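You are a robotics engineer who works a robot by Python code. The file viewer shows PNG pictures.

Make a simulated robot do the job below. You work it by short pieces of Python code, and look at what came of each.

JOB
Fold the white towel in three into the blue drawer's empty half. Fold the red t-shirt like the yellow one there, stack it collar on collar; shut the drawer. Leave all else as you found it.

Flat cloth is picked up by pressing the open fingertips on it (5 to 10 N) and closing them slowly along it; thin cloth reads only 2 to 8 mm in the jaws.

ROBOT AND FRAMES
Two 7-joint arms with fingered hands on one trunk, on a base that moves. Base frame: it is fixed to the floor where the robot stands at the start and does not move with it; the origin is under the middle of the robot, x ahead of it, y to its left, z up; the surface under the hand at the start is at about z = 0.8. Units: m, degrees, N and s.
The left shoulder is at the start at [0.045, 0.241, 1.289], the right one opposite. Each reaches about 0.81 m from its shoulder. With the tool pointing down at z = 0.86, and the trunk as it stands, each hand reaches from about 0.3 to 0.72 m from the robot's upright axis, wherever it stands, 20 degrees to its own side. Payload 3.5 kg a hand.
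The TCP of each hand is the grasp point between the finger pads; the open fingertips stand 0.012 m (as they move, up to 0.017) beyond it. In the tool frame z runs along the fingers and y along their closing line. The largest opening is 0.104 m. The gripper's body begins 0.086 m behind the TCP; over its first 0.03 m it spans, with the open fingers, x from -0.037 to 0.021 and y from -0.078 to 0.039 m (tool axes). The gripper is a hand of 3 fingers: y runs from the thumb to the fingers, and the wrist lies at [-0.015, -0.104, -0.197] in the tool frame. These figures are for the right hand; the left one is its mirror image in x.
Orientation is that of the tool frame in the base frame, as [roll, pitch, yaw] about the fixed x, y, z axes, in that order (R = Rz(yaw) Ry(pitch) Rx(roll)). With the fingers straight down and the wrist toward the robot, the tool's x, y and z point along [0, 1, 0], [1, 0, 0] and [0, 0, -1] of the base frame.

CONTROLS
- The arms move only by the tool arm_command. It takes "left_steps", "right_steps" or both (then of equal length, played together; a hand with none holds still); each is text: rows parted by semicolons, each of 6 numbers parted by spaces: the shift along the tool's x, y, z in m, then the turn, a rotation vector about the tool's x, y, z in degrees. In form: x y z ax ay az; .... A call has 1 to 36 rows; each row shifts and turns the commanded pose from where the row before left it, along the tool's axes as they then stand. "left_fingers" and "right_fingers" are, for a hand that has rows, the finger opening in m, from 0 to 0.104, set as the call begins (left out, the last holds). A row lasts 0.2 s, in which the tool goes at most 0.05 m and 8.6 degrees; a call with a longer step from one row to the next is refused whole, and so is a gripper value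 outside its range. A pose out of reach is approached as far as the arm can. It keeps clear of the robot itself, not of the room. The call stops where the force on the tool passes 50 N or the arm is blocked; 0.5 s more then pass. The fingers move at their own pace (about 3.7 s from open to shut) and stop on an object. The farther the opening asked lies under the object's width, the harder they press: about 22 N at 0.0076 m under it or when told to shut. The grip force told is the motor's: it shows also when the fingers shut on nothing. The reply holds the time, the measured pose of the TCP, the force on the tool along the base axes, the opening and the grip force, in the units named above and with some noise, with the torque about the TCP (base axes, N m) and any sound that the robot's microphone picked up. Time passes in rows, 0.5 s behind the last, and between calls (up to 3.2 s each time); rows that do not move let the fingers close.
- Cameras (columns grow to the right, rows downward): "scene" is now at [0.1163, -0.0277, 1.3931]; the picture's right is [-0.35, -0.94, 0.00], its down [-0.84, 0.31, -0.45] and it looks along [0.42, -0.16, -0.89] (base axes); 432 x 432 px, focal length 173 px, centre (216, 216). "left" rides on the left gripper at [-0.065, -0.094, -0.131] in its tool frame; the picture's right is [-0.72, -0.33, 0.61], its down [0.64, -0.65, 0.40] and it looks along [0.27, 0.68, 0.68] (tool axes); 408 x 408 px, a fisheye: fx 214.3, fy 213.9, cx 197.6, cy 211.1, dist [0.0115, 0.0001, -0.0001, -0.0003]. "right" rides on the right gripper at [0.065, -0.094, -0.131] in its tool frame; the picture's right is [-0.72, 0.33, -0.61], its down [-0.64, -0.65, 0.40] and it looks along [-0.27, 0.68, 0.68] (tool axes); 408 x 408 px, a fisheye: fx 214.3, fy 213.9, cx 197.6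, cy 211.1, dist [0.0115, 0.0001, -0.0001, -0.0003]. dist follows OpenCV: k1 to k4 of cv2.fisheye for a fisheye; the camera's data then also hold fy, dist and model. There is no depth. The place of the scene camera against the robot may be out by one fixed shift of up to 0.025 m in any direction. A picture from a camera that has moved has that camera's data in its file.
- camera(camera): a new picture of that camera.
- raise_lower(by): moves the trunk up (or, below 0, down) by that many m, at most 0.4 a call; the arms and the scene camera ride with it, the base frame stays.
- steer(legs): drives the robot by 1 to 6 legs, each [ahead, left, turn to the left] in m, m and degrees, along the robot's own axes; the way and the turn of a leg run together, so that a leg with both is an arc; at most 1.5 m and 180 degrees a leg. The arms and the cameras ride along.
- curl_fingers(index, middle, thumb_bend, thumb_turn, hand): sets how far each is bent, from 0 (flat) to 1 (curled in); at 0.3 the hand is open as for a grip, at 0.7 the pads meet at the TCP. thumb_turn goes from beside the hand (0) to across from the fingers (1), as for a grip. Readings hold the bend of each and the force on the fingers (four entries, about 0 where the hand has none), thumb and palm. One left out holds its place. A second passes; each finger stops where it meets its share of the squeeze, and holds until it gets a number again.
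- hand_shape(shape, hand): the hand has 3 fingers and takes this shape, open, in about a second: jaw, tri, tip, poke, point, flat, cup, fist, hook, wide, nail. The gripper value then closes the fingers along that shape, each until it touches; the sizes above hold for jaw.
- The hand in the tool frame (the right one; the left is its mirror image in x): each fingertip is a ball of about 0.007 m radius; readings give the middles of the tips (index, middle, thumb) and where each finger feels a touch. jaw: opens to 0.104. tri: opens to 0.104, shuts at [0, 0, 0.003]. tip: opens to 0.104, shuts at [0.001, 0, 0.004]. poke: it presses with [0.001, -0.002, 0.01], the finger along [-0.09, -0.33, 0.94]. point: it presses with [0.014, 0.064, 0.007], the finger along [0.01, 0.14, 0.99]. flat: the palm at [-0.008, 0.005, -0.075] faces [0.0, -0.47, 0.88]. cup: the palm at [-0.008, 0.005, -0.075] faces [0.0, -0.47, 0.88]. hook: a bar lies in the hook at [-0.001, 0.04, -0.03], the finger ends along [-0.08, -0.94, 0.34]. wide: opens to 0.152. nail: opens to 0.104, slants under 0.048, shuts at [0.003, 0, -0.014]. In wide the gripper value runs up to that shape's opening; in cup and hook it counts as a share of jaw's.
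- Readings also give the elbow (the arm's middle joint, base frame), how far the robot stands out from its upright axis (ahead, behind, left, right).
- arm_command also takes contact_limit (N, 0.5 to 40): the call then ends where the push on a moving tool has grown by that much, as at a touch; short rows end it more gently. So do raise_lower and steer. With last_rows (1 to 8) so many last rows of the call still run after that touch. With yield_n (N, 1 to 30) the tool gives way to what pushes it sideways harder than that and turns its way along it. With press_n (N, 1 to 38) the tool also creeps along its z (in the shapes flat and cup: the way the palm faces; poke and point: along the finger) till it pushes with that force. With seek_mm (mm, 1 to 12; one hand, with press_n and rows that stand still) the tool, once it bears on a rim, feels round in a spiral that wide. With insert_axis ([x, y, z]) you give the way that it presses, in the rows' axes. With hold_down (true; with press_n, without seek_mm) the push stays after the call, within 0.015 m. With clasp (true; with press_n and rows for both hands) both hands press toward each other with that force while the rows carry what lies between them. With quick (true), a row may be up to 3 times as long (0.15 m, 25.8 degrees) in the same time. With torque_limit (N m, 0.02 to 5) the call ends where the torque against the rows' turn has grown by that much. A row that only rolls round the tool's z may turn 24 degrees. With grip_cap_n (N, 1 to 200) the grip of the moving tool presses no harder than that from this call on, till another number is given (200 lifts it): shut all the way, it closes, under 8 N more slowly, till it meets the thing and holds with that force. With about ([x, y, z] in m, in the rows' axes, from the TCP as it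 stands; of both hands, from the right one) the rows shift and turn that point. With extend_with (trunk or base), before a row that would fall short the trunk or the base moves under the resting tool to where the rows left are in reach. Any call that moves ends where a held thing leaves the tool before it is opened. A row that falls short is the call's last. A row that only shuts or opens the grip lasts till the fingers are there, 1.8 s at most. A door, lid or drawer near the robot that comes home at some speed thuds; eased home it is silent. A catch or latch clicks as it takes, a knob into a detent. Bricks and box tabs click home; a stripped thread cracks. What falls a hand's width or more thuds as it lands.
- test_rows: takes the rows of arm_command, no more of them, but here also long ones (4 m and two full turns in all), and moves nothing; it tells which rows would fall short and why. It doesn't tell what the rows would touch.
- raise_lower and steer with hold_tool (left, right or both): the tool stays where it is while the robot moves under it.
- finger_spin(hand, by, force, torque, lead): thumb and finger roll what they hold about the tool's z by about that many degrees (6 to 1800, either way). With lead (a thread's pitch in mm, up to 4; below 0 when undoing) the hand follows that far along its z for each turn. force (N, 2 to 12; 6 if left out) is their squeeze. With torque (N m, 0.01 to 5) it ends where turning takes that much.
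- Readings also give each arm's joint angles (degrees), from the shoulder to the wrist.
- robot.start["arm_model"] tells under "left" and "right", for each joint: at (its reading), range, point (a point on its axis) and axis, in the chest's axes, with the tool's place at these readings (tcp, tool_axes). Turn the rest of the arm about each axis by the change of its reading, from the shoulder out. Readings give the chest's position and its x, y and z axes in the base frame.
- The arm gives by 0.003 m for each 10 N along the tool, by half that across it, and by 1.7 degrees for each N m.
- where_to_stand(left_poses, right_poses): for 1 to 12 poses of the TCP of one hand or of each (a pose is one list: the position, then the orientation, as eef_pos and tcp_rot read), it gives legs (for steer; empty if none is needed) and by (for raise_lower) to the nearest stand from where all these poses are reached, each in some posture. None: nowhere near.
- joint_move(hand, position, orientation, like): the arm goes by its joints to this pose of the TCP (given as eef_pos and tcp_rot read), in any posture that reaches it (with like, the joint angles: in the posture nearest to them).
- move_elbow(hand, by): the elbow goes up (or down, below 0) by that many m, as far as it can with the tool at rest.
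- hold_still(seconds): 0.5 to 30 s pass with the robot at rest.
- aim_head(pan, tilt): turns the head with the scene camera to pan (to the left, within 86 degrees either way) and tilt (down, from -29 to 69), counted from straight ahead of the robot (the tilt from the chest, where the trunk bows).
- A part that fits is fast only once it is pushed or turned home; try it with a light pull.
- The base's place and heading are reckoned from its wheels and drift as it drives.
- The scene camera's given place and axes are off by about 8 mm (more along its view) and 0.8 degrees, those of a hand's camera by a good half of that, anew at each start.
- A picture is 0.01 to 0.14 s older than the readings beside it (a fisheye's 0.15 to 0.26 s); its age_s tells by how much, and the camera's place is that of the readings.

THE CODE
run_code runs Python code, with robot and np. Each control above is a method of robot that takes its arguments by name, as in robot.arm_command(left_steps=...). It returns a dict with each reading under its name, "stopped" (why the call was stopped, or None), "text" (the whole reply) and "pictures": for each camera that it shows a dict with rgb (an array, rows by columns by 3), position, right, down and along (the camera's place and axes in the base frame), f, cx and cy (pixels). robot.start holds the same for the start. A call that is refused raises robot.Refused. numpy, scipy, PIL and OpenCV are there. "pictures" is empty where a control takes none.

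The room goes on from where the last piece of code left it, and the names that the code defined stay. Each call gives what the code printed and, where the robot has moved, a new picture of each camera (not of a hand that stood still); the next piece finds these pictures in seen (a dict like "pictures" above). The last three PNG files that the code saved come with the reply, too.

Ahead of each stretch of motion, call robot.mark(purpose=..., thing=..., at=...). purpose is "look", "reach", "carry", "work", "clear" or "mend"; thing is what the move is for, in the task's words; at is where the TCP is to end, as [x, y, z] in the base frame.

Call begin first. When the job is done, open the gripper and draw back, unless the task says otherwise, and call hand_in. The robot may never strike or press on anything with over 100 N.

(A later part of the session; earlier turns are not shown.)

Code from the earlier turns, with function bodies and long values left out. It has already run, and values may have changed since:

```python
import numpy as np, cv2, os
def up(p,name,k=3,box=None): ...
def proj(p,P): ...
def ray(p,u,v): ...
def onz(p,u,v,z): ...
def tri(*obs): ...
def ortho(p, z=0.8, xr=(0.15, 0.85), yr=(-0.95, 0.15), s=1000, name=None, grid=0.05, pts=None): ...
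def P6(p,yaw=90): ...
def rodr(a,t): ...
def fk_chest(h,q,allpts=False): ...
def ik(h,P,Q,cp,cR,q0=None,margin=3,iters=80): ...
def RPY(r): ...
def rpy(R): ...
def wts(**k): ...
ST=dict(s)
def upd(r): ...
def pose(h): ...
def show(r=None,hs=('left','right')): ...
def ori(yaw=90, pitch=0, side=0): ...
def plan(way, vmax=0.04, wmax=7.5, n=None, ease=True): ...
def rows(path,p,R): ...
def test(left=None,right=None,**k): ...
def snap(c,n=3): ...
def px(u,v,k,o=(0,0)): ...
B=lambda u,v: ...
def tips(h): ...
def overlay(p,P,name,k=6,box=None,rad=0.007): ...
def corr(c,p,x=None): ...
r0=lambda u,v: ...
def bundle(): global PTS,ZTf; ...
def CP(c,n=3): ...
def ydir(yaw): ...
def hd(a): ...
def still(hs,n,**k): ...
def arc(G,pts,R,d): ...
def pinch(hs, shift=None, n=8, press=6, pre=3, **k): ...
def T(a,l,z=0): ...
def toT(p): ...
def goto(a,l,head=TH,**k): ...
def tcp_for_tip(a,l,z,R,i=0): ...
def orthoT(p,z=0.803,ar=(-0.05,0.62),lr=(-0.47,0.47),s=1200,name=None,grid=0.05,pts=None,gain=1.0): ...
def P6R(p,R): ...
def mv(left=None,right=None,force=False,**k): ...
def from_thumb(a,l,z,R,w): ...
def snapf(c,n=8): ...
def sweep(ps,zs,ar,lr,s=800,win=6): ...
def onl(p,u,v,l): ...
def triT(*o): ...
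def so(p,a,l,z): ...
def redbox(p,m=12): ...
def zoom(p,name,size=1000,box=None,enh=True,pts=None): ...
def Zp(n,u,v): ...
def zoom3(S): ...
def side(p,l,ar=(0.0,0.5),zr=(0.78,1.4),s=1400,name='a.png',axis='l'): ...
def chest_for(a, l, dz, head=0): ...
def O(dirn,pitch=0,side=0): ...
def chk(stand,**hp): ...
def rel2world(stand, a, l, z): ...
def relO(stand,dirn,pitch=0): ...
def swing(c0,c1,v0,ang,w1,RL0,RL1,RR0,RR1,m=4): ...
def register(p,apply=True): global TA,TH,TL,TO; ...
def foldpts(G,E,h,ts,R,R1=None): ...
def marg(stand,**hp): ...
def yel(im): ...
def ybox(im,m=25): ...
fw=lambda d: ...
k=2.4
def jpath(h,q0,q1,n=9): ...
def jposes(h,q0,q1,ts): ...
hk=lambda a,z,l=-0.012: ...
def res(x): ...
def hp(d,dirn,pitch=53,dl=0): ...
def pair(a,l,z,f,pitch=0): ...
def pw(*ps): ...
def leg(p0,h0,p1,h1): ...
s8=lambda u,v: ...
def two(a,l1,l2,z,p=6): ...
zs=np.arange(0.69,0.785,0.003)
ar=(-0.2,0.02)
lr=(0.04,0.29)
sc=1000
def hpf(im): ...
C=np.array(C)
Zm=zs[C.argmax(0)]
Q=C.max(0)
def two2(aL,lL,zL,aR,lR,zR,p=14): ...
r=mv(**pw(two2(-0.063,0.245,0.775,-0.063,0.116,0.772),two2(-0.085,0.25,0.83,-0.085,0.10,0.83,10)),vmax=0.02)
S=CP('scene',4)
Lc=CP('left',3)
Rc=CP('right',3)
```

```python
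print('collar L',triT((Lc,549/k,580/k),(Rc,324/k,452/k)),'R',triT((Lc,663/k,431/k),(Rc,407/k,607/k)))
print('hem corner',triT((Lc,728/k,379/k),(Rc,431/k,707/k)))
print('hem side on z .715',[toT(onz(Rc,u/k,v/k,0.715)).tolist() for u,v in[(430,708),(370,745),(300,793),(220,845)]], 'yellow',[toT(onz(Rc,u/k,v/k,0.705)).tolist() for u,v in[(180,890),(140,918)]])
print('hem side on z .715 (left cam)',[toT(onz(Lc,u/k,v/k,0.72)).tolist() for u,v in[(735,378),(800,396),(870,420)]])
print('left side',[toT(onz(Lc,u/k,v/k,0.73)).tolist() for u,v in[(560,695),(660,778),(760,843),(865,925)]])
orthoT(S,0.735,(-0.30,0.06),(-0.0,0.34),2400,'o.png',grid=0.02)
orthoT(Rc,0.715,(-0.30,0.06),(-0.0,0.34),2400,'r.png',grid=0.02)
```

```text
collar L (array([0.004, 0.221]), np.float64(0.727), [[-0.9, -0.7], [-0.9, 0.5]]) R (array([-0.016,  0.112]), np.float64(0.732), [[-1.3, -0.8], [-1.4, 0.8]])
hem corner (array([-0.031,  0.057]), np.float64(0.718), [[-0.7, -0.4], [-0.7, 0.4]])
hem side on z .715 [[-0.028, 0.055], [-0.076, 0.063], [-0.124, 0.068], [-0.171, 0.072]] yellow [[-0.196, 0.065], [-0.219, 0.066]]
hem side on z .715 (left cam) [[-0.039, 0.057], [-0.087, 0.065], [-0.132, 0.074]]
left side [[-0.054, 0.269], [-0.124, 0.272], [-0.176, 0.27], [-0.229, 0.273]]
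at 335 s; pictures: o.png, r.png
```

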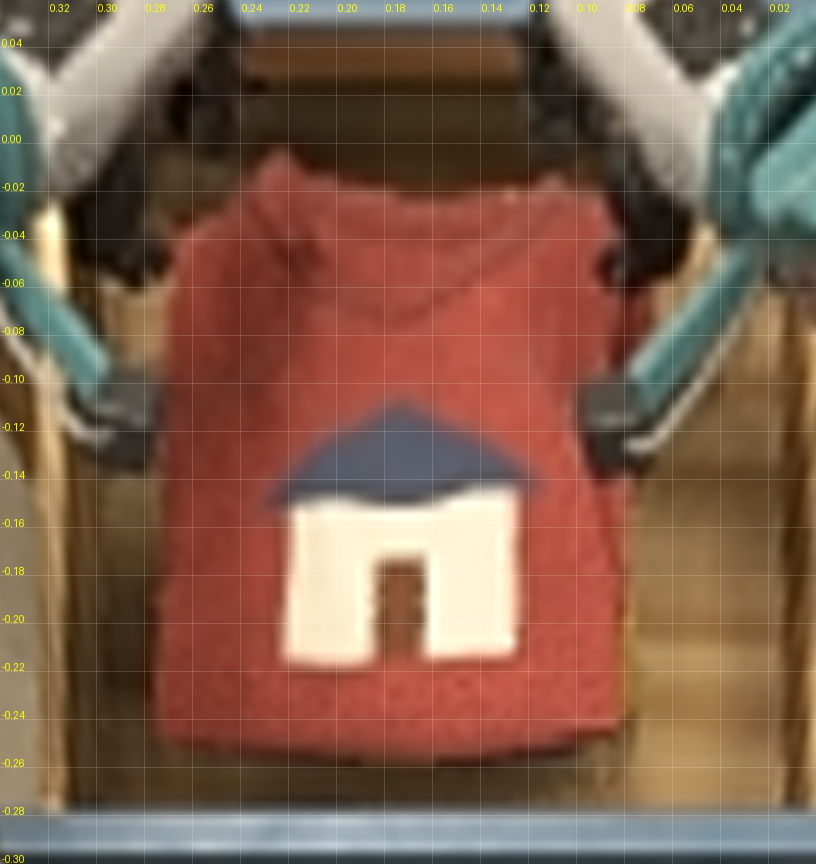

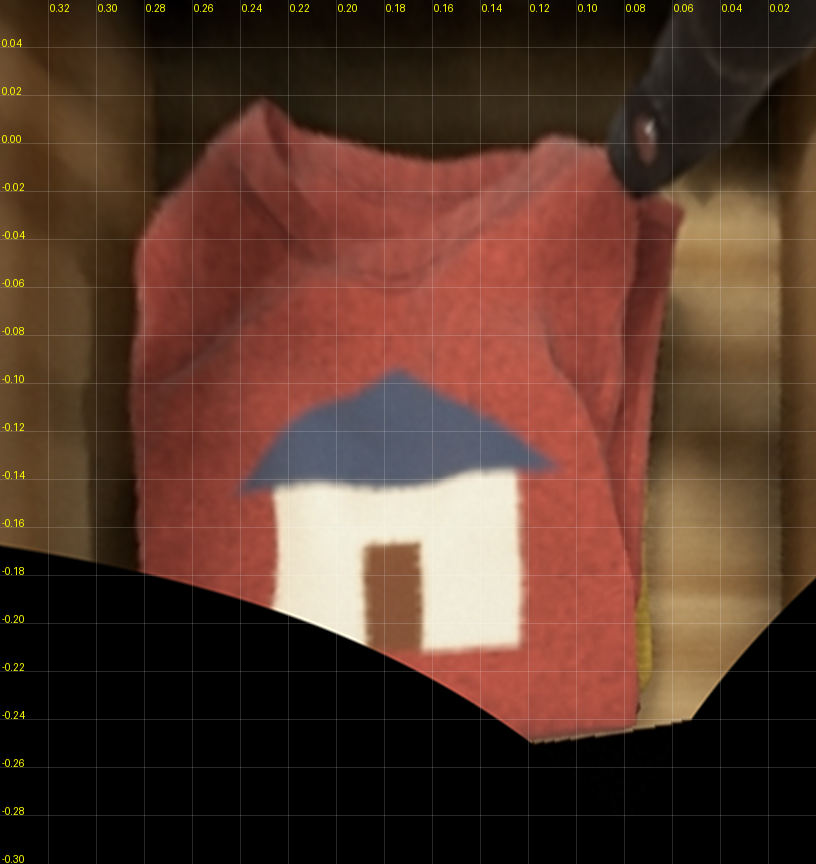

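```python
for p,z in ((30,0.712),(35,0.708),(25,0.715)):
    Rp=O(5,p)
    print(p,end=' '); test(right=[(T(-0.25,-0.05,0.85),O(12,18)),(T(-0.36,-0.125,0.80),O(5,p-5)),(T(-0.355,-0.125,z),Rp),(T(-0.015,-0.125,z),Rp)])
for dz in (0,-0.06,-0.1):
    chk((-0.585,0.173,dz,0),right=(T(-0.355,-0.125,0.708),O(5,35))); chk((-0.585,0.173,dz,0),right=(T(-0.015,-0.125,0.708),O(5,35)))
print('face top front edge',[toT(onz(S,u,v,0.775)).tolist() for u,v in[(190,267.8),(300,267.8)]])
```

```text
30 27 rows: every row is in reach
right fingertips at the last pose, as now bent (base frame): [[0.315, -0.541, 0.721], [0.319, -0.558, 0.721], [0.278, -0.556, 0.699]]
35 27 rows: right hand would fall short: row 27 (row 27: the arm is stretched; short by 0.006 m and 0.0 degrees; the last pose is in reach with the trunk moved by -0.05 m; with extend_with the robot looks for a place from which the rows are in reach)
right fingertips at the last pose, as now bent (base frame): [[0.315, -0.542, 0.718], [0.318, -0.558, 0.718], [0.279, -0.556, 0.693]]
25 27 rows: every row is in reach
right fingertips at the last pose, as now bent (base frame): [[0.316, -0.541, 0.722], [0.32, -0.558, 0.722], [0.277, -0.556, 0.704]]
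(-0.585, 0.173, 0, 0) r ok  q[-31, -6, 26, 78, -49, 43, 42] elz 1.03
(-0.585, 0.173, 0, 0) r NO(0.004) q[33, 9, -3, 11, -17, 33, 21] elz 1.04
(-0.585, 0.173, -0.06, 0) r ok  q[-40, -7, 24, 97, -53, 37, 51] elz 1.00
(-0.585, 0.173, -0.06, 0) r ok  q[14, 17, -11, 61, -16, 7, 35] elz 0.94
(-0.585, 0.173, -0.1, 0) r ok  q[-45, -7, 24, 107, -55, 34, 57] elz 0.98
(-0.585, 0.173, -0.1, 0) r ok  q[11, 23, -14, 76, -13, -3, 38] elz 0.91
face top front edge [[-0.306, 0.258], [-0.306, -0.14]]
at 335 s; pictures: scene
```

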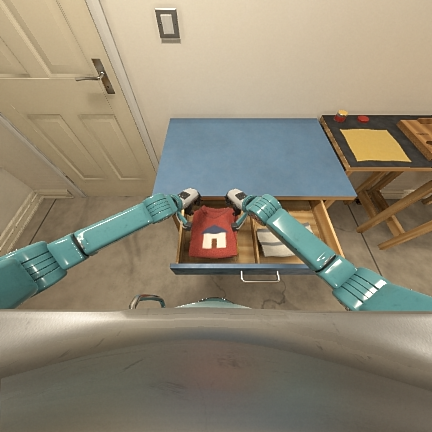

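```python
Rp=O(4,30)
robot.mark(purpose='reach',thing='blue drawer',at=[float(v) for v in T(-0.352,-0.125,0.71)])
mv(right=[(T(-0.25,-0.05,0.85),O(12,18)),(T(-0.362,-0.12,0.80),O(6,26)),(T(-0.366,-0.125,0.735),Rp),(T(-0.352,-0.125,0.71),Rp)],
   left=[(T(-0.13,0.31,0.875),O(-22,10)),(T(-0.17,0.37,0.90),O(-18,10)),(T(-0.18,0.385,0.905),O(-16,10)),(T(-0.185,0.39,0.905),O(-16,10))],rf=0.012,lf=0.09,vmax=0.035)
robot.mark(purpose='work',thing='blue drawer',at=[float(v) for v in T(-0.028,-0.125,0.71)])
r=mv(right=[(T(-0.2,-0.125,0.71),Rp)],vmax=0.014)
S=CP('scene',4); Lc=CP('left',3); Rc=CP('right',2)
up(S,'o.png',4,(130,130,380,330)); up(Lc,'l.png',2.4); up(Rc,'r.png',2)
```

```text
| left joints allow a turn about the tool's z of: [40.0, -100.0]
  | right joints allow a turn about the tool's z of: [20.0, -270.0]
L [0.06, -0.0624, 0.9052] [170.0, 0.1, 81.2] F [-0.5, -0.8, -0.4] w 0.0897 g 0.0 el [-0.266, 0.171, 1.132] q [18.0, 60.6, -51.4, 127.7, 8.3, -51.4, 56.8]
R [-0.0388, -0.5953, 0.7126] [150.1, 0.2, 101.3] F [-0.1, -0.6, -0.1] w 0.0112 g 0.1 el [-0.4, -0.605, 1.043] q [-36.4, 2.6, 12.9, 85.1, -34.9, 27.3, 36.6]
t 338.5 base [-0.3082, -0.3305, 7.2] chest [-0.2805, -0.3275, 1.2914] pitch 4.0
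  | right joints allow a turn about the tool's z of: [20.0, -280.0]
R [0.1096, -0.5764, 0.7104] [149.5, 0.3, 101.4] F [-8.8, -1.1, 3.0] w 0.0118 g 0.0 el [-0.293, -0.624, 1.0] q [-15.2, 9.5, 3.7, 75.9, -34.9, 13.8, 41.7]
t 341.5 base [-0.3082, -0.3305, 7.2] chest [-0.2812, -0.3276, 1.2914] pitch 3.9
at 341 s; pictures: scene, right, left, o.png, l.png, r.png
```

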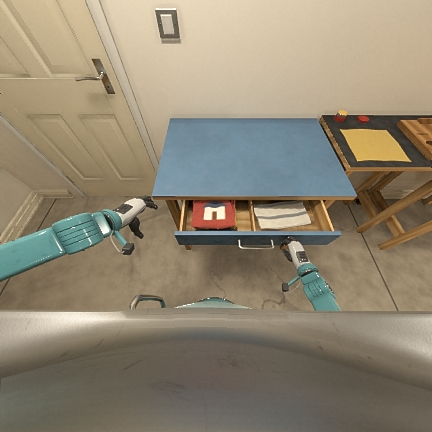

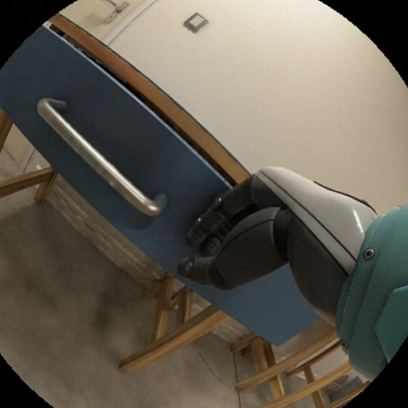

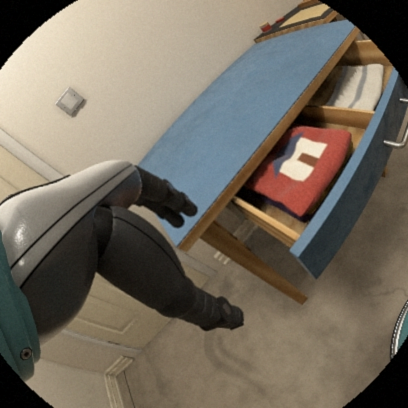

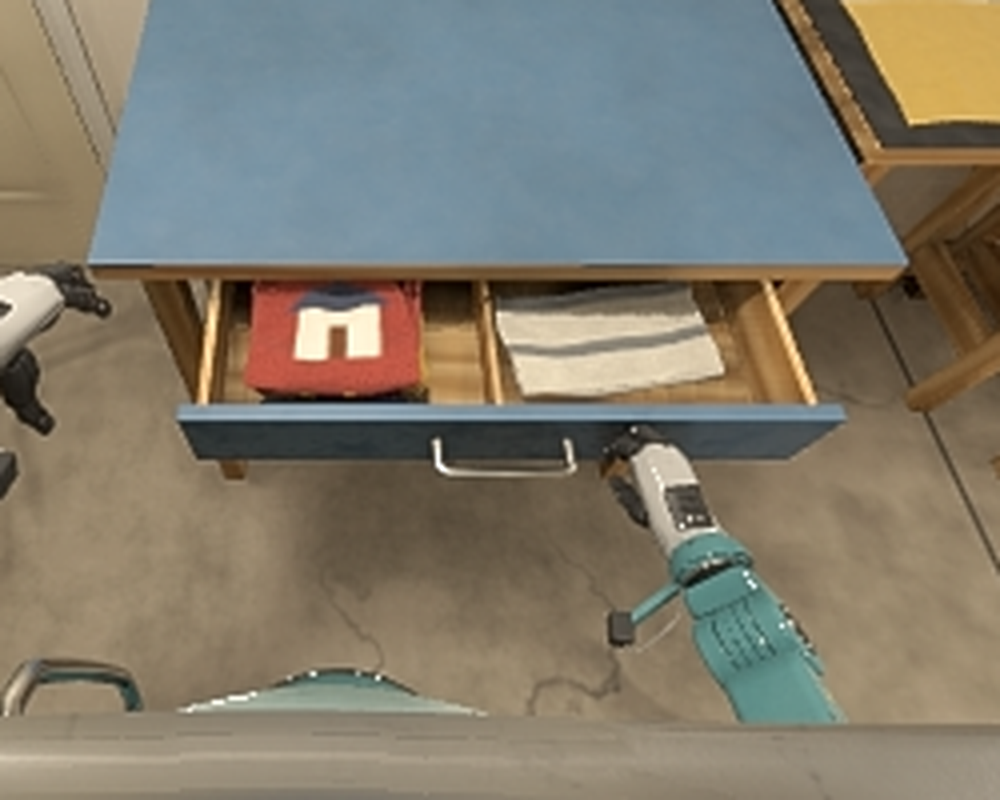

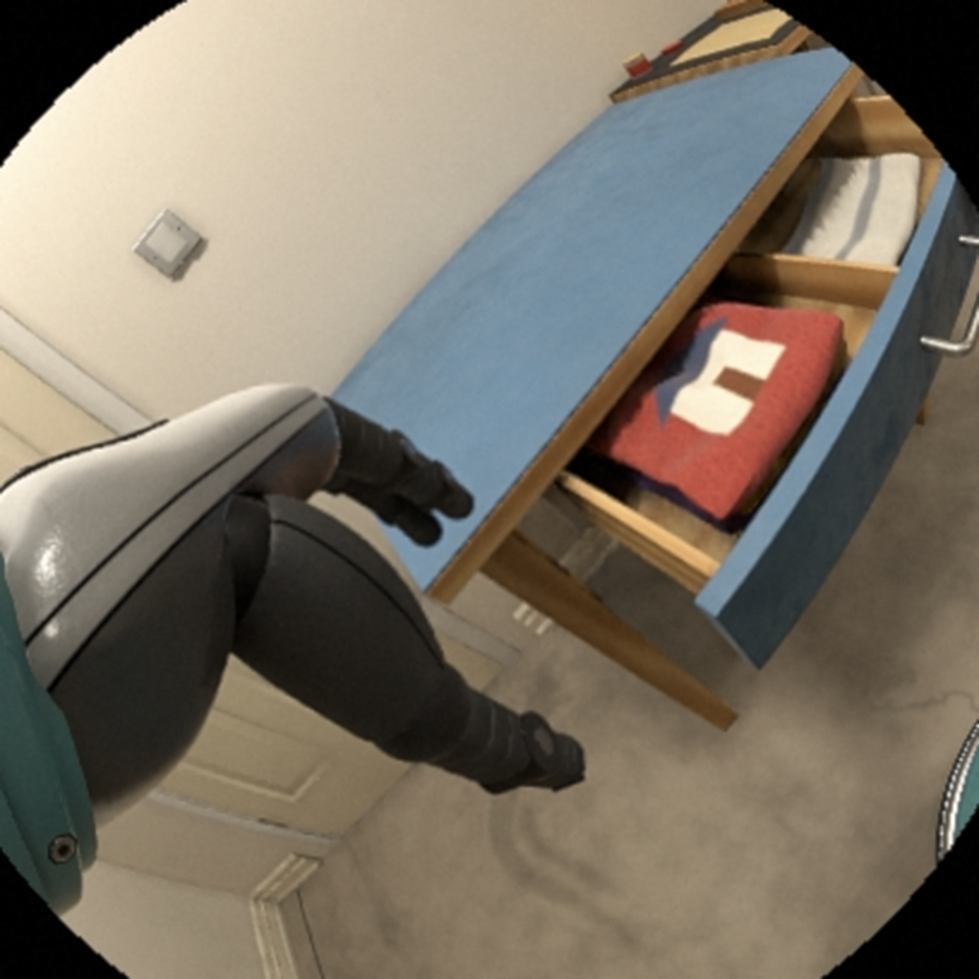

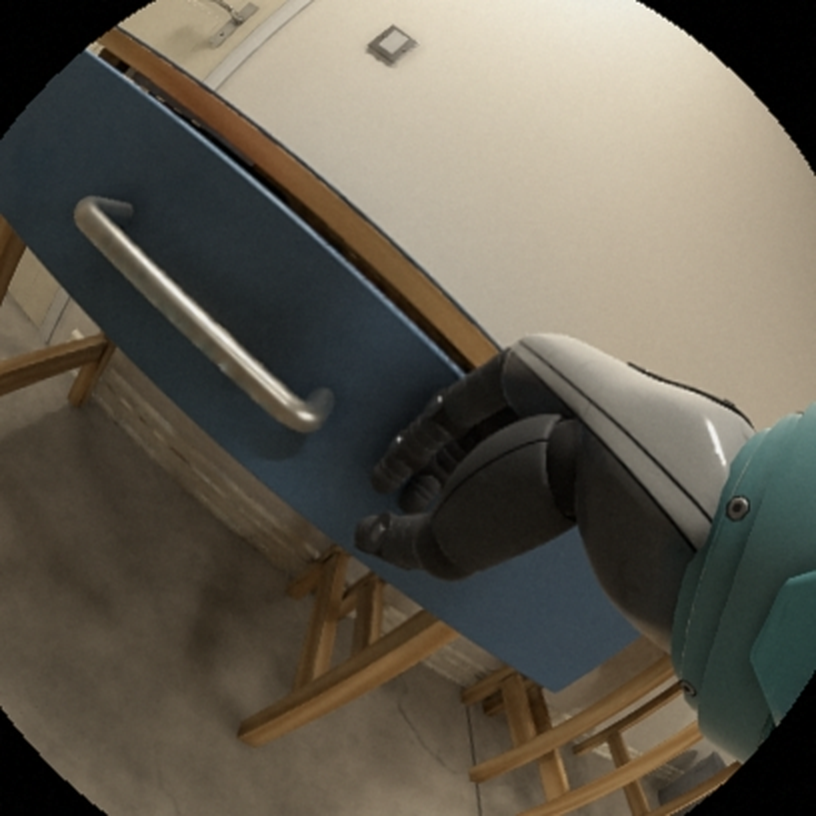

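```python
fa=toT(onz(S,130+500/4,130+419/4,0.775))[0]; off=fa-toT(pose('right')[0])[0]; print('face',fa,'offset',off)
r=mv(right=[(T(-0.022-off,-0.125,0.71),Rp)],vmax=0.014,quiet=True); print(r['stopped'],ST['right_force'],toT(pose('right')[0]))
r=mv(right=[(T(0.012-off,-0.125,0.71),Rp)],vmax=0.003,contact_limit=10,ease=False)
print(toT(pose('right')[0]))
S=CP('scene',4); Lc=CP('left',3); Rc=CP('right',2)
up(S,'o.png',4,(130,130,380,330)); up(Lc,'l.png',2.4); up(Rc,'r.png',2)
```

```text
face -0.176 offset 0.027000000000000024
None [-9.1, -2.6, 1.1] [-0.049 -0.124]
STOPPED: stopped in row 10 (right hand): the force on the tool changed by as much as was asked; the commanded pose now lies on the row's line, as far along as the tool got
  | right joints allow a turn about the tool's z of: [30.0, -20.0]
  | heard: thud
  | stopped in row 10 (right hand): the force on the tool changed by as much as was asked; the commanded pose now lies on the row's line, as far along as the tool got
R [0.2815, -0.5527, 0.7081] [149.7, 0.1, 101.5] F [-6.5, -1.5, 0.8] w 0.0116 g 0.1 el [-0.107, -0.593, 1.015] q [21.7, 8.6, 0.5, 34.8, -33.2, 18.1, 36.4]
t 347.0 base [-0.308, -0.3305, 7.2] chest [-0.281, -0.3276, 1.2914] pitch 3.9
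[-0.03  -0.125]
at 347 s; pictures: scene, right, o.png, l.png, r.png
```

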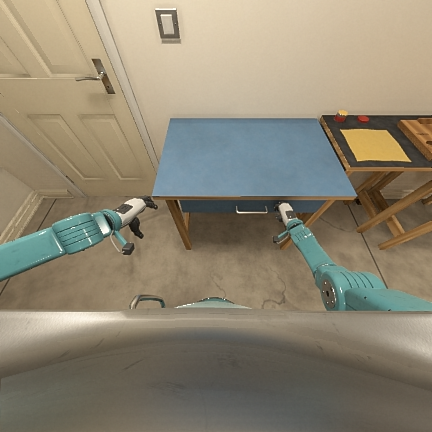

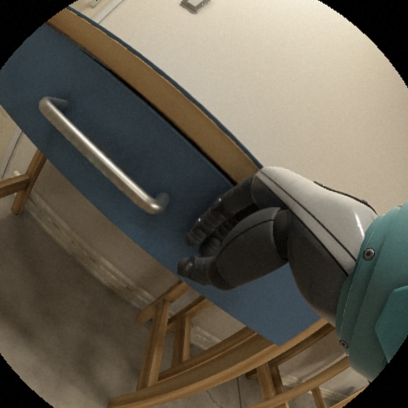

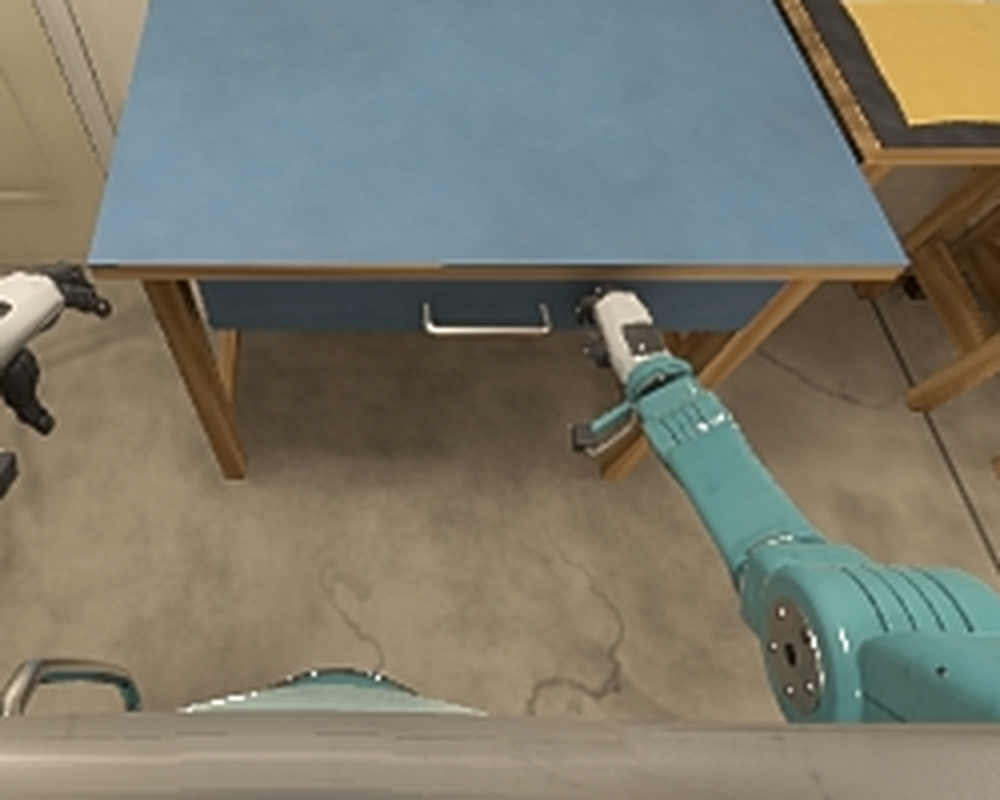

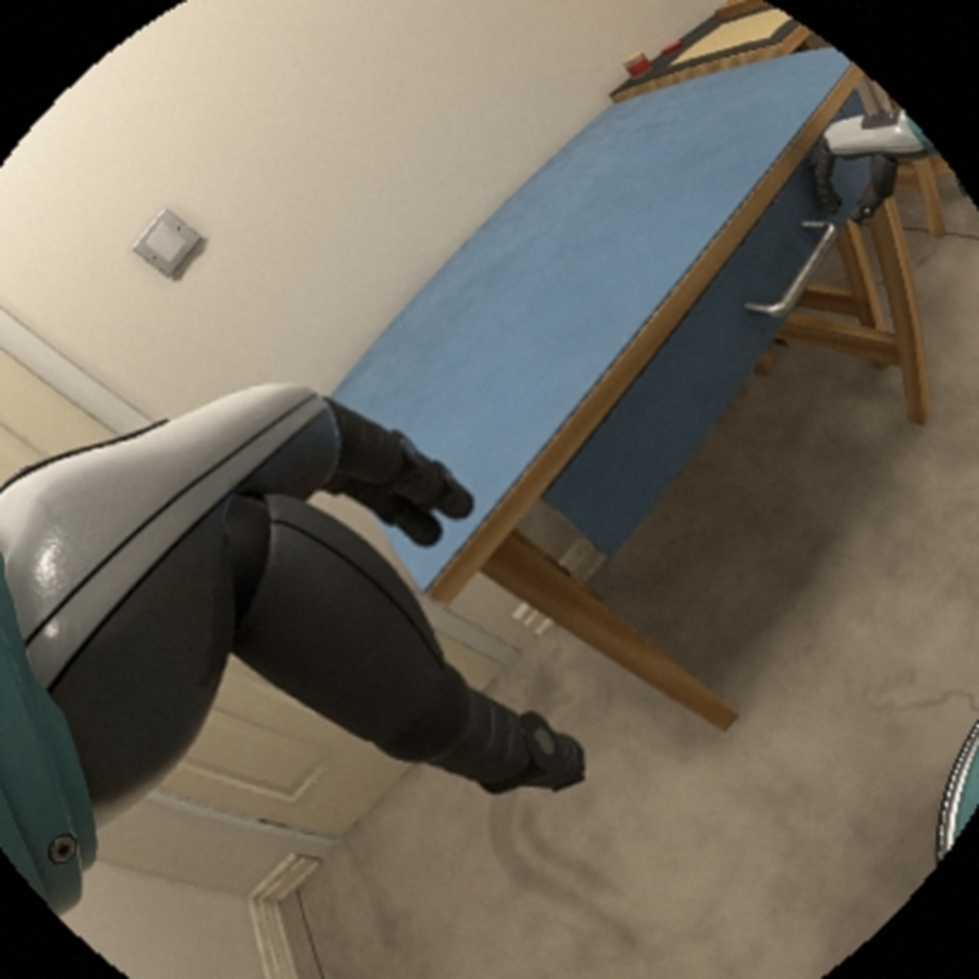

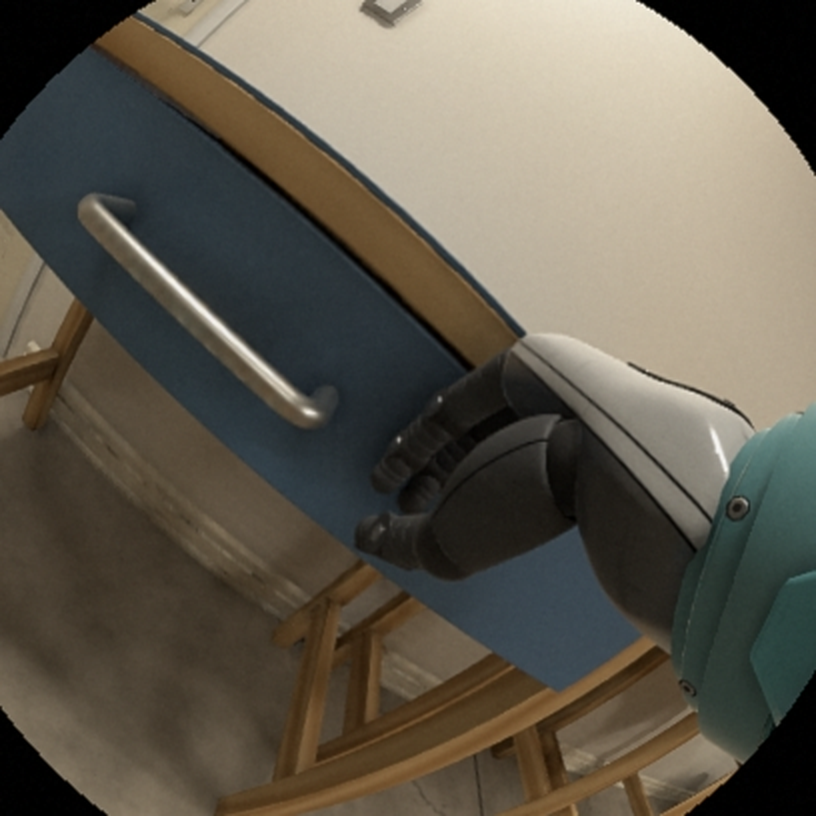

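```python
robot.mark(purpose='clear',thing='blue drawer',at=[float(v) for v in T(-0.2,-0.12,0.89)])
mv(right=[(T(-0.11,-0.125,0.74),O(5,27))],vmax=0.03,ease=False,quiet=True)
mv(right=[(T(-0.17,-0.12,0.81),O(10,18)),(T(-0.19,-0.11,0.895),O(14,10))],rf=0.09,vmax=0.03)
S=CP('scene',4); Lc=CP('left',3); Rc=CP('right',3)
print('face bottom',[toT(onz(S,130+u/4,130+329/4,0.67)).tolist() for u in (260,560)])
print('table corner',toT(onz(Lc,425/k,592/k,0.8)),'face top-left',toT(onz(Lc,541/k,497/k,0.775)),'face bottom-left',toT(onz(Lc,608/k,557/k,0.67)))
up(S,'o.png',2.5); up(Rc,'r.png',2.2)
```

```text
| right joints allow a turn about the tool's z of: [110.0, -20.0]
R [0.1207, -0.5604, 0.896] [169.9, -0.1, 111.3] F [-0.1, -0.5, -0.6] w 0.0929 g 0.1 el [-0.175, -0.829, 1.155] q [3.1, 66.6, -36.1, 124.5, 11.4, -41.0, 54.1]
t 350.3 base [-0.3082, -0.3305, 7.2] chest [-0.2803, -0.3275, 1.2915] pitch 4.0
face bottom [[-0.004, 0.27], [-0.004, -0.107]]
table corner [-0.004  0.445] face top-left [-0.006  0.336] face bottom-left [-0.003  0.335]
at 350 s; pictures: scene, right, o.png, r.png
```

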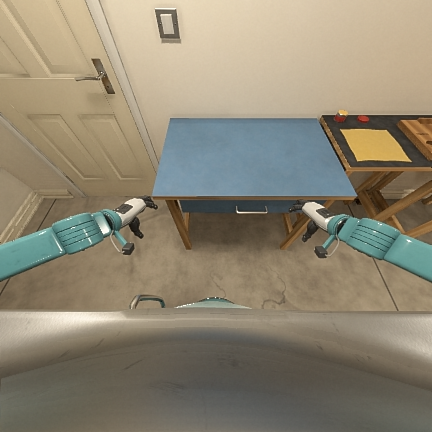

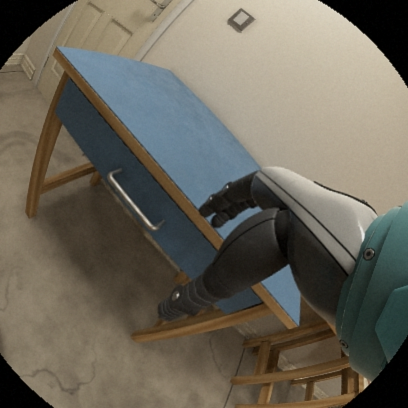

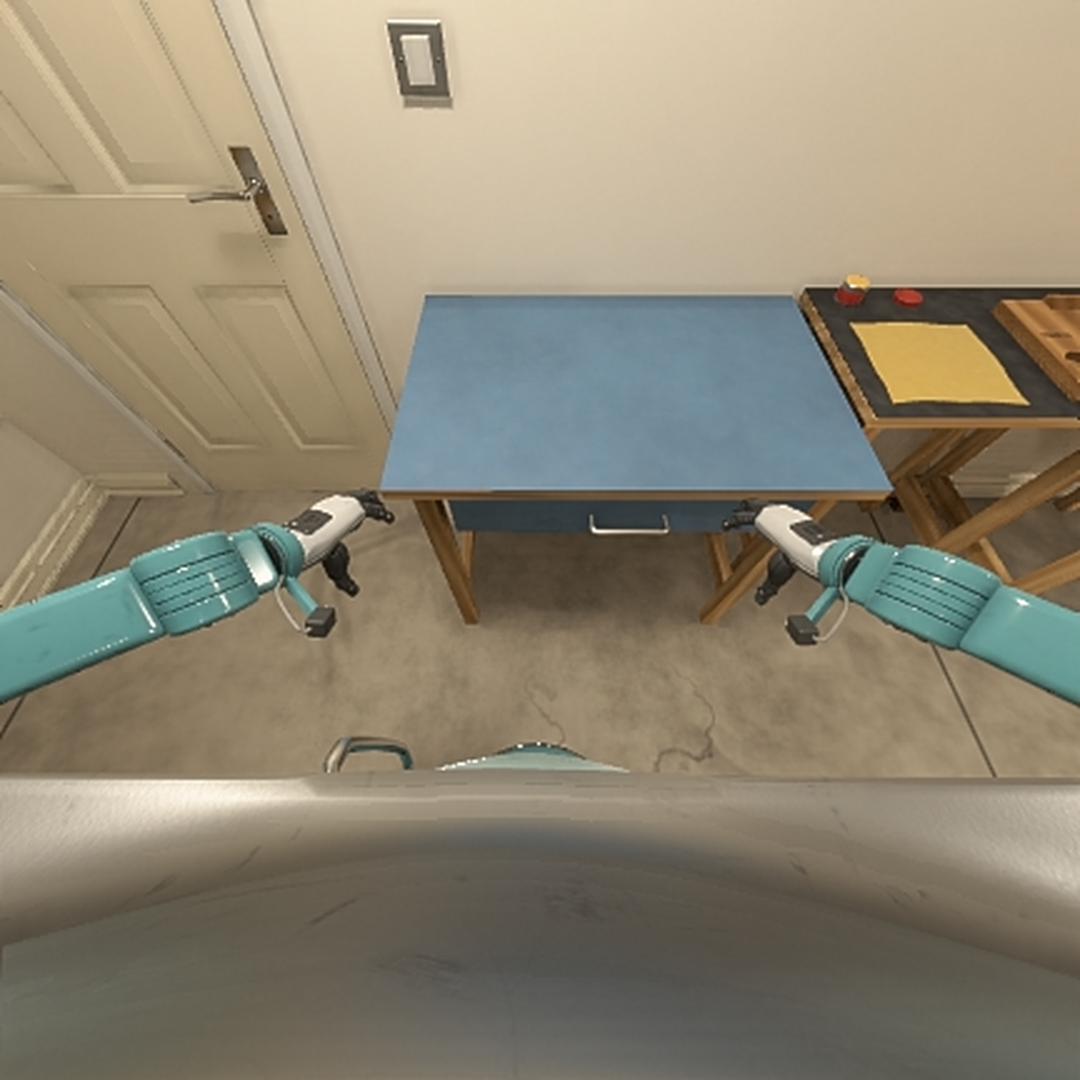

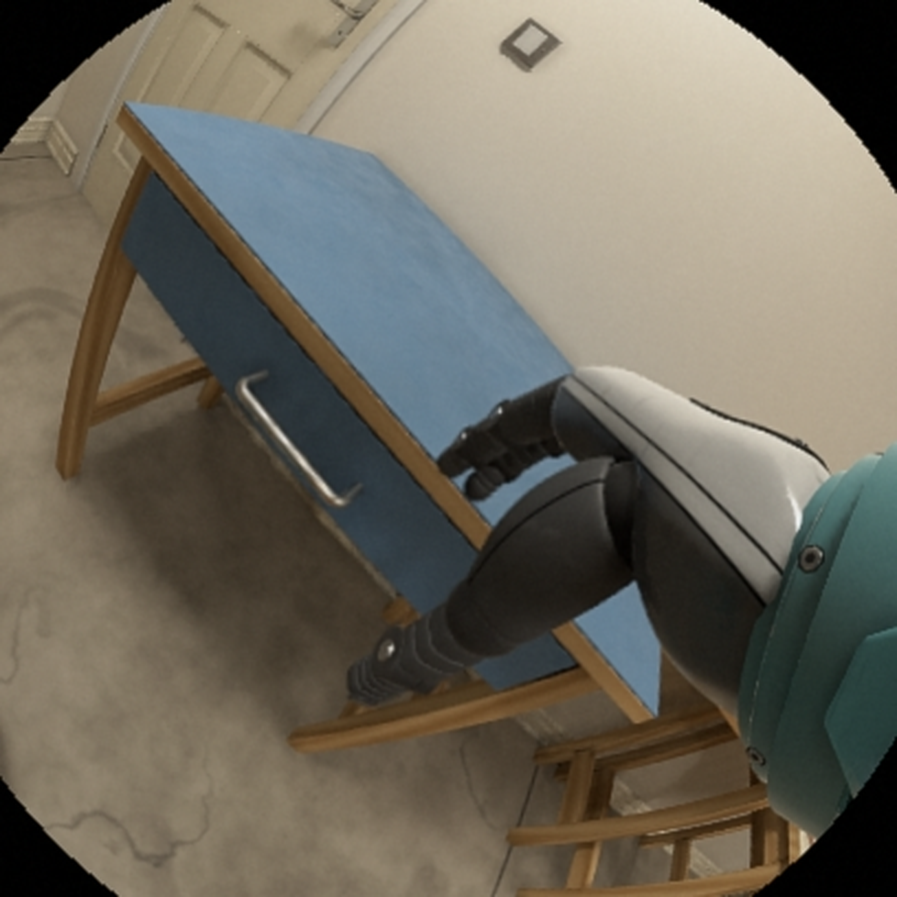

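Request:
hand_in()

```text
Handed in.
```

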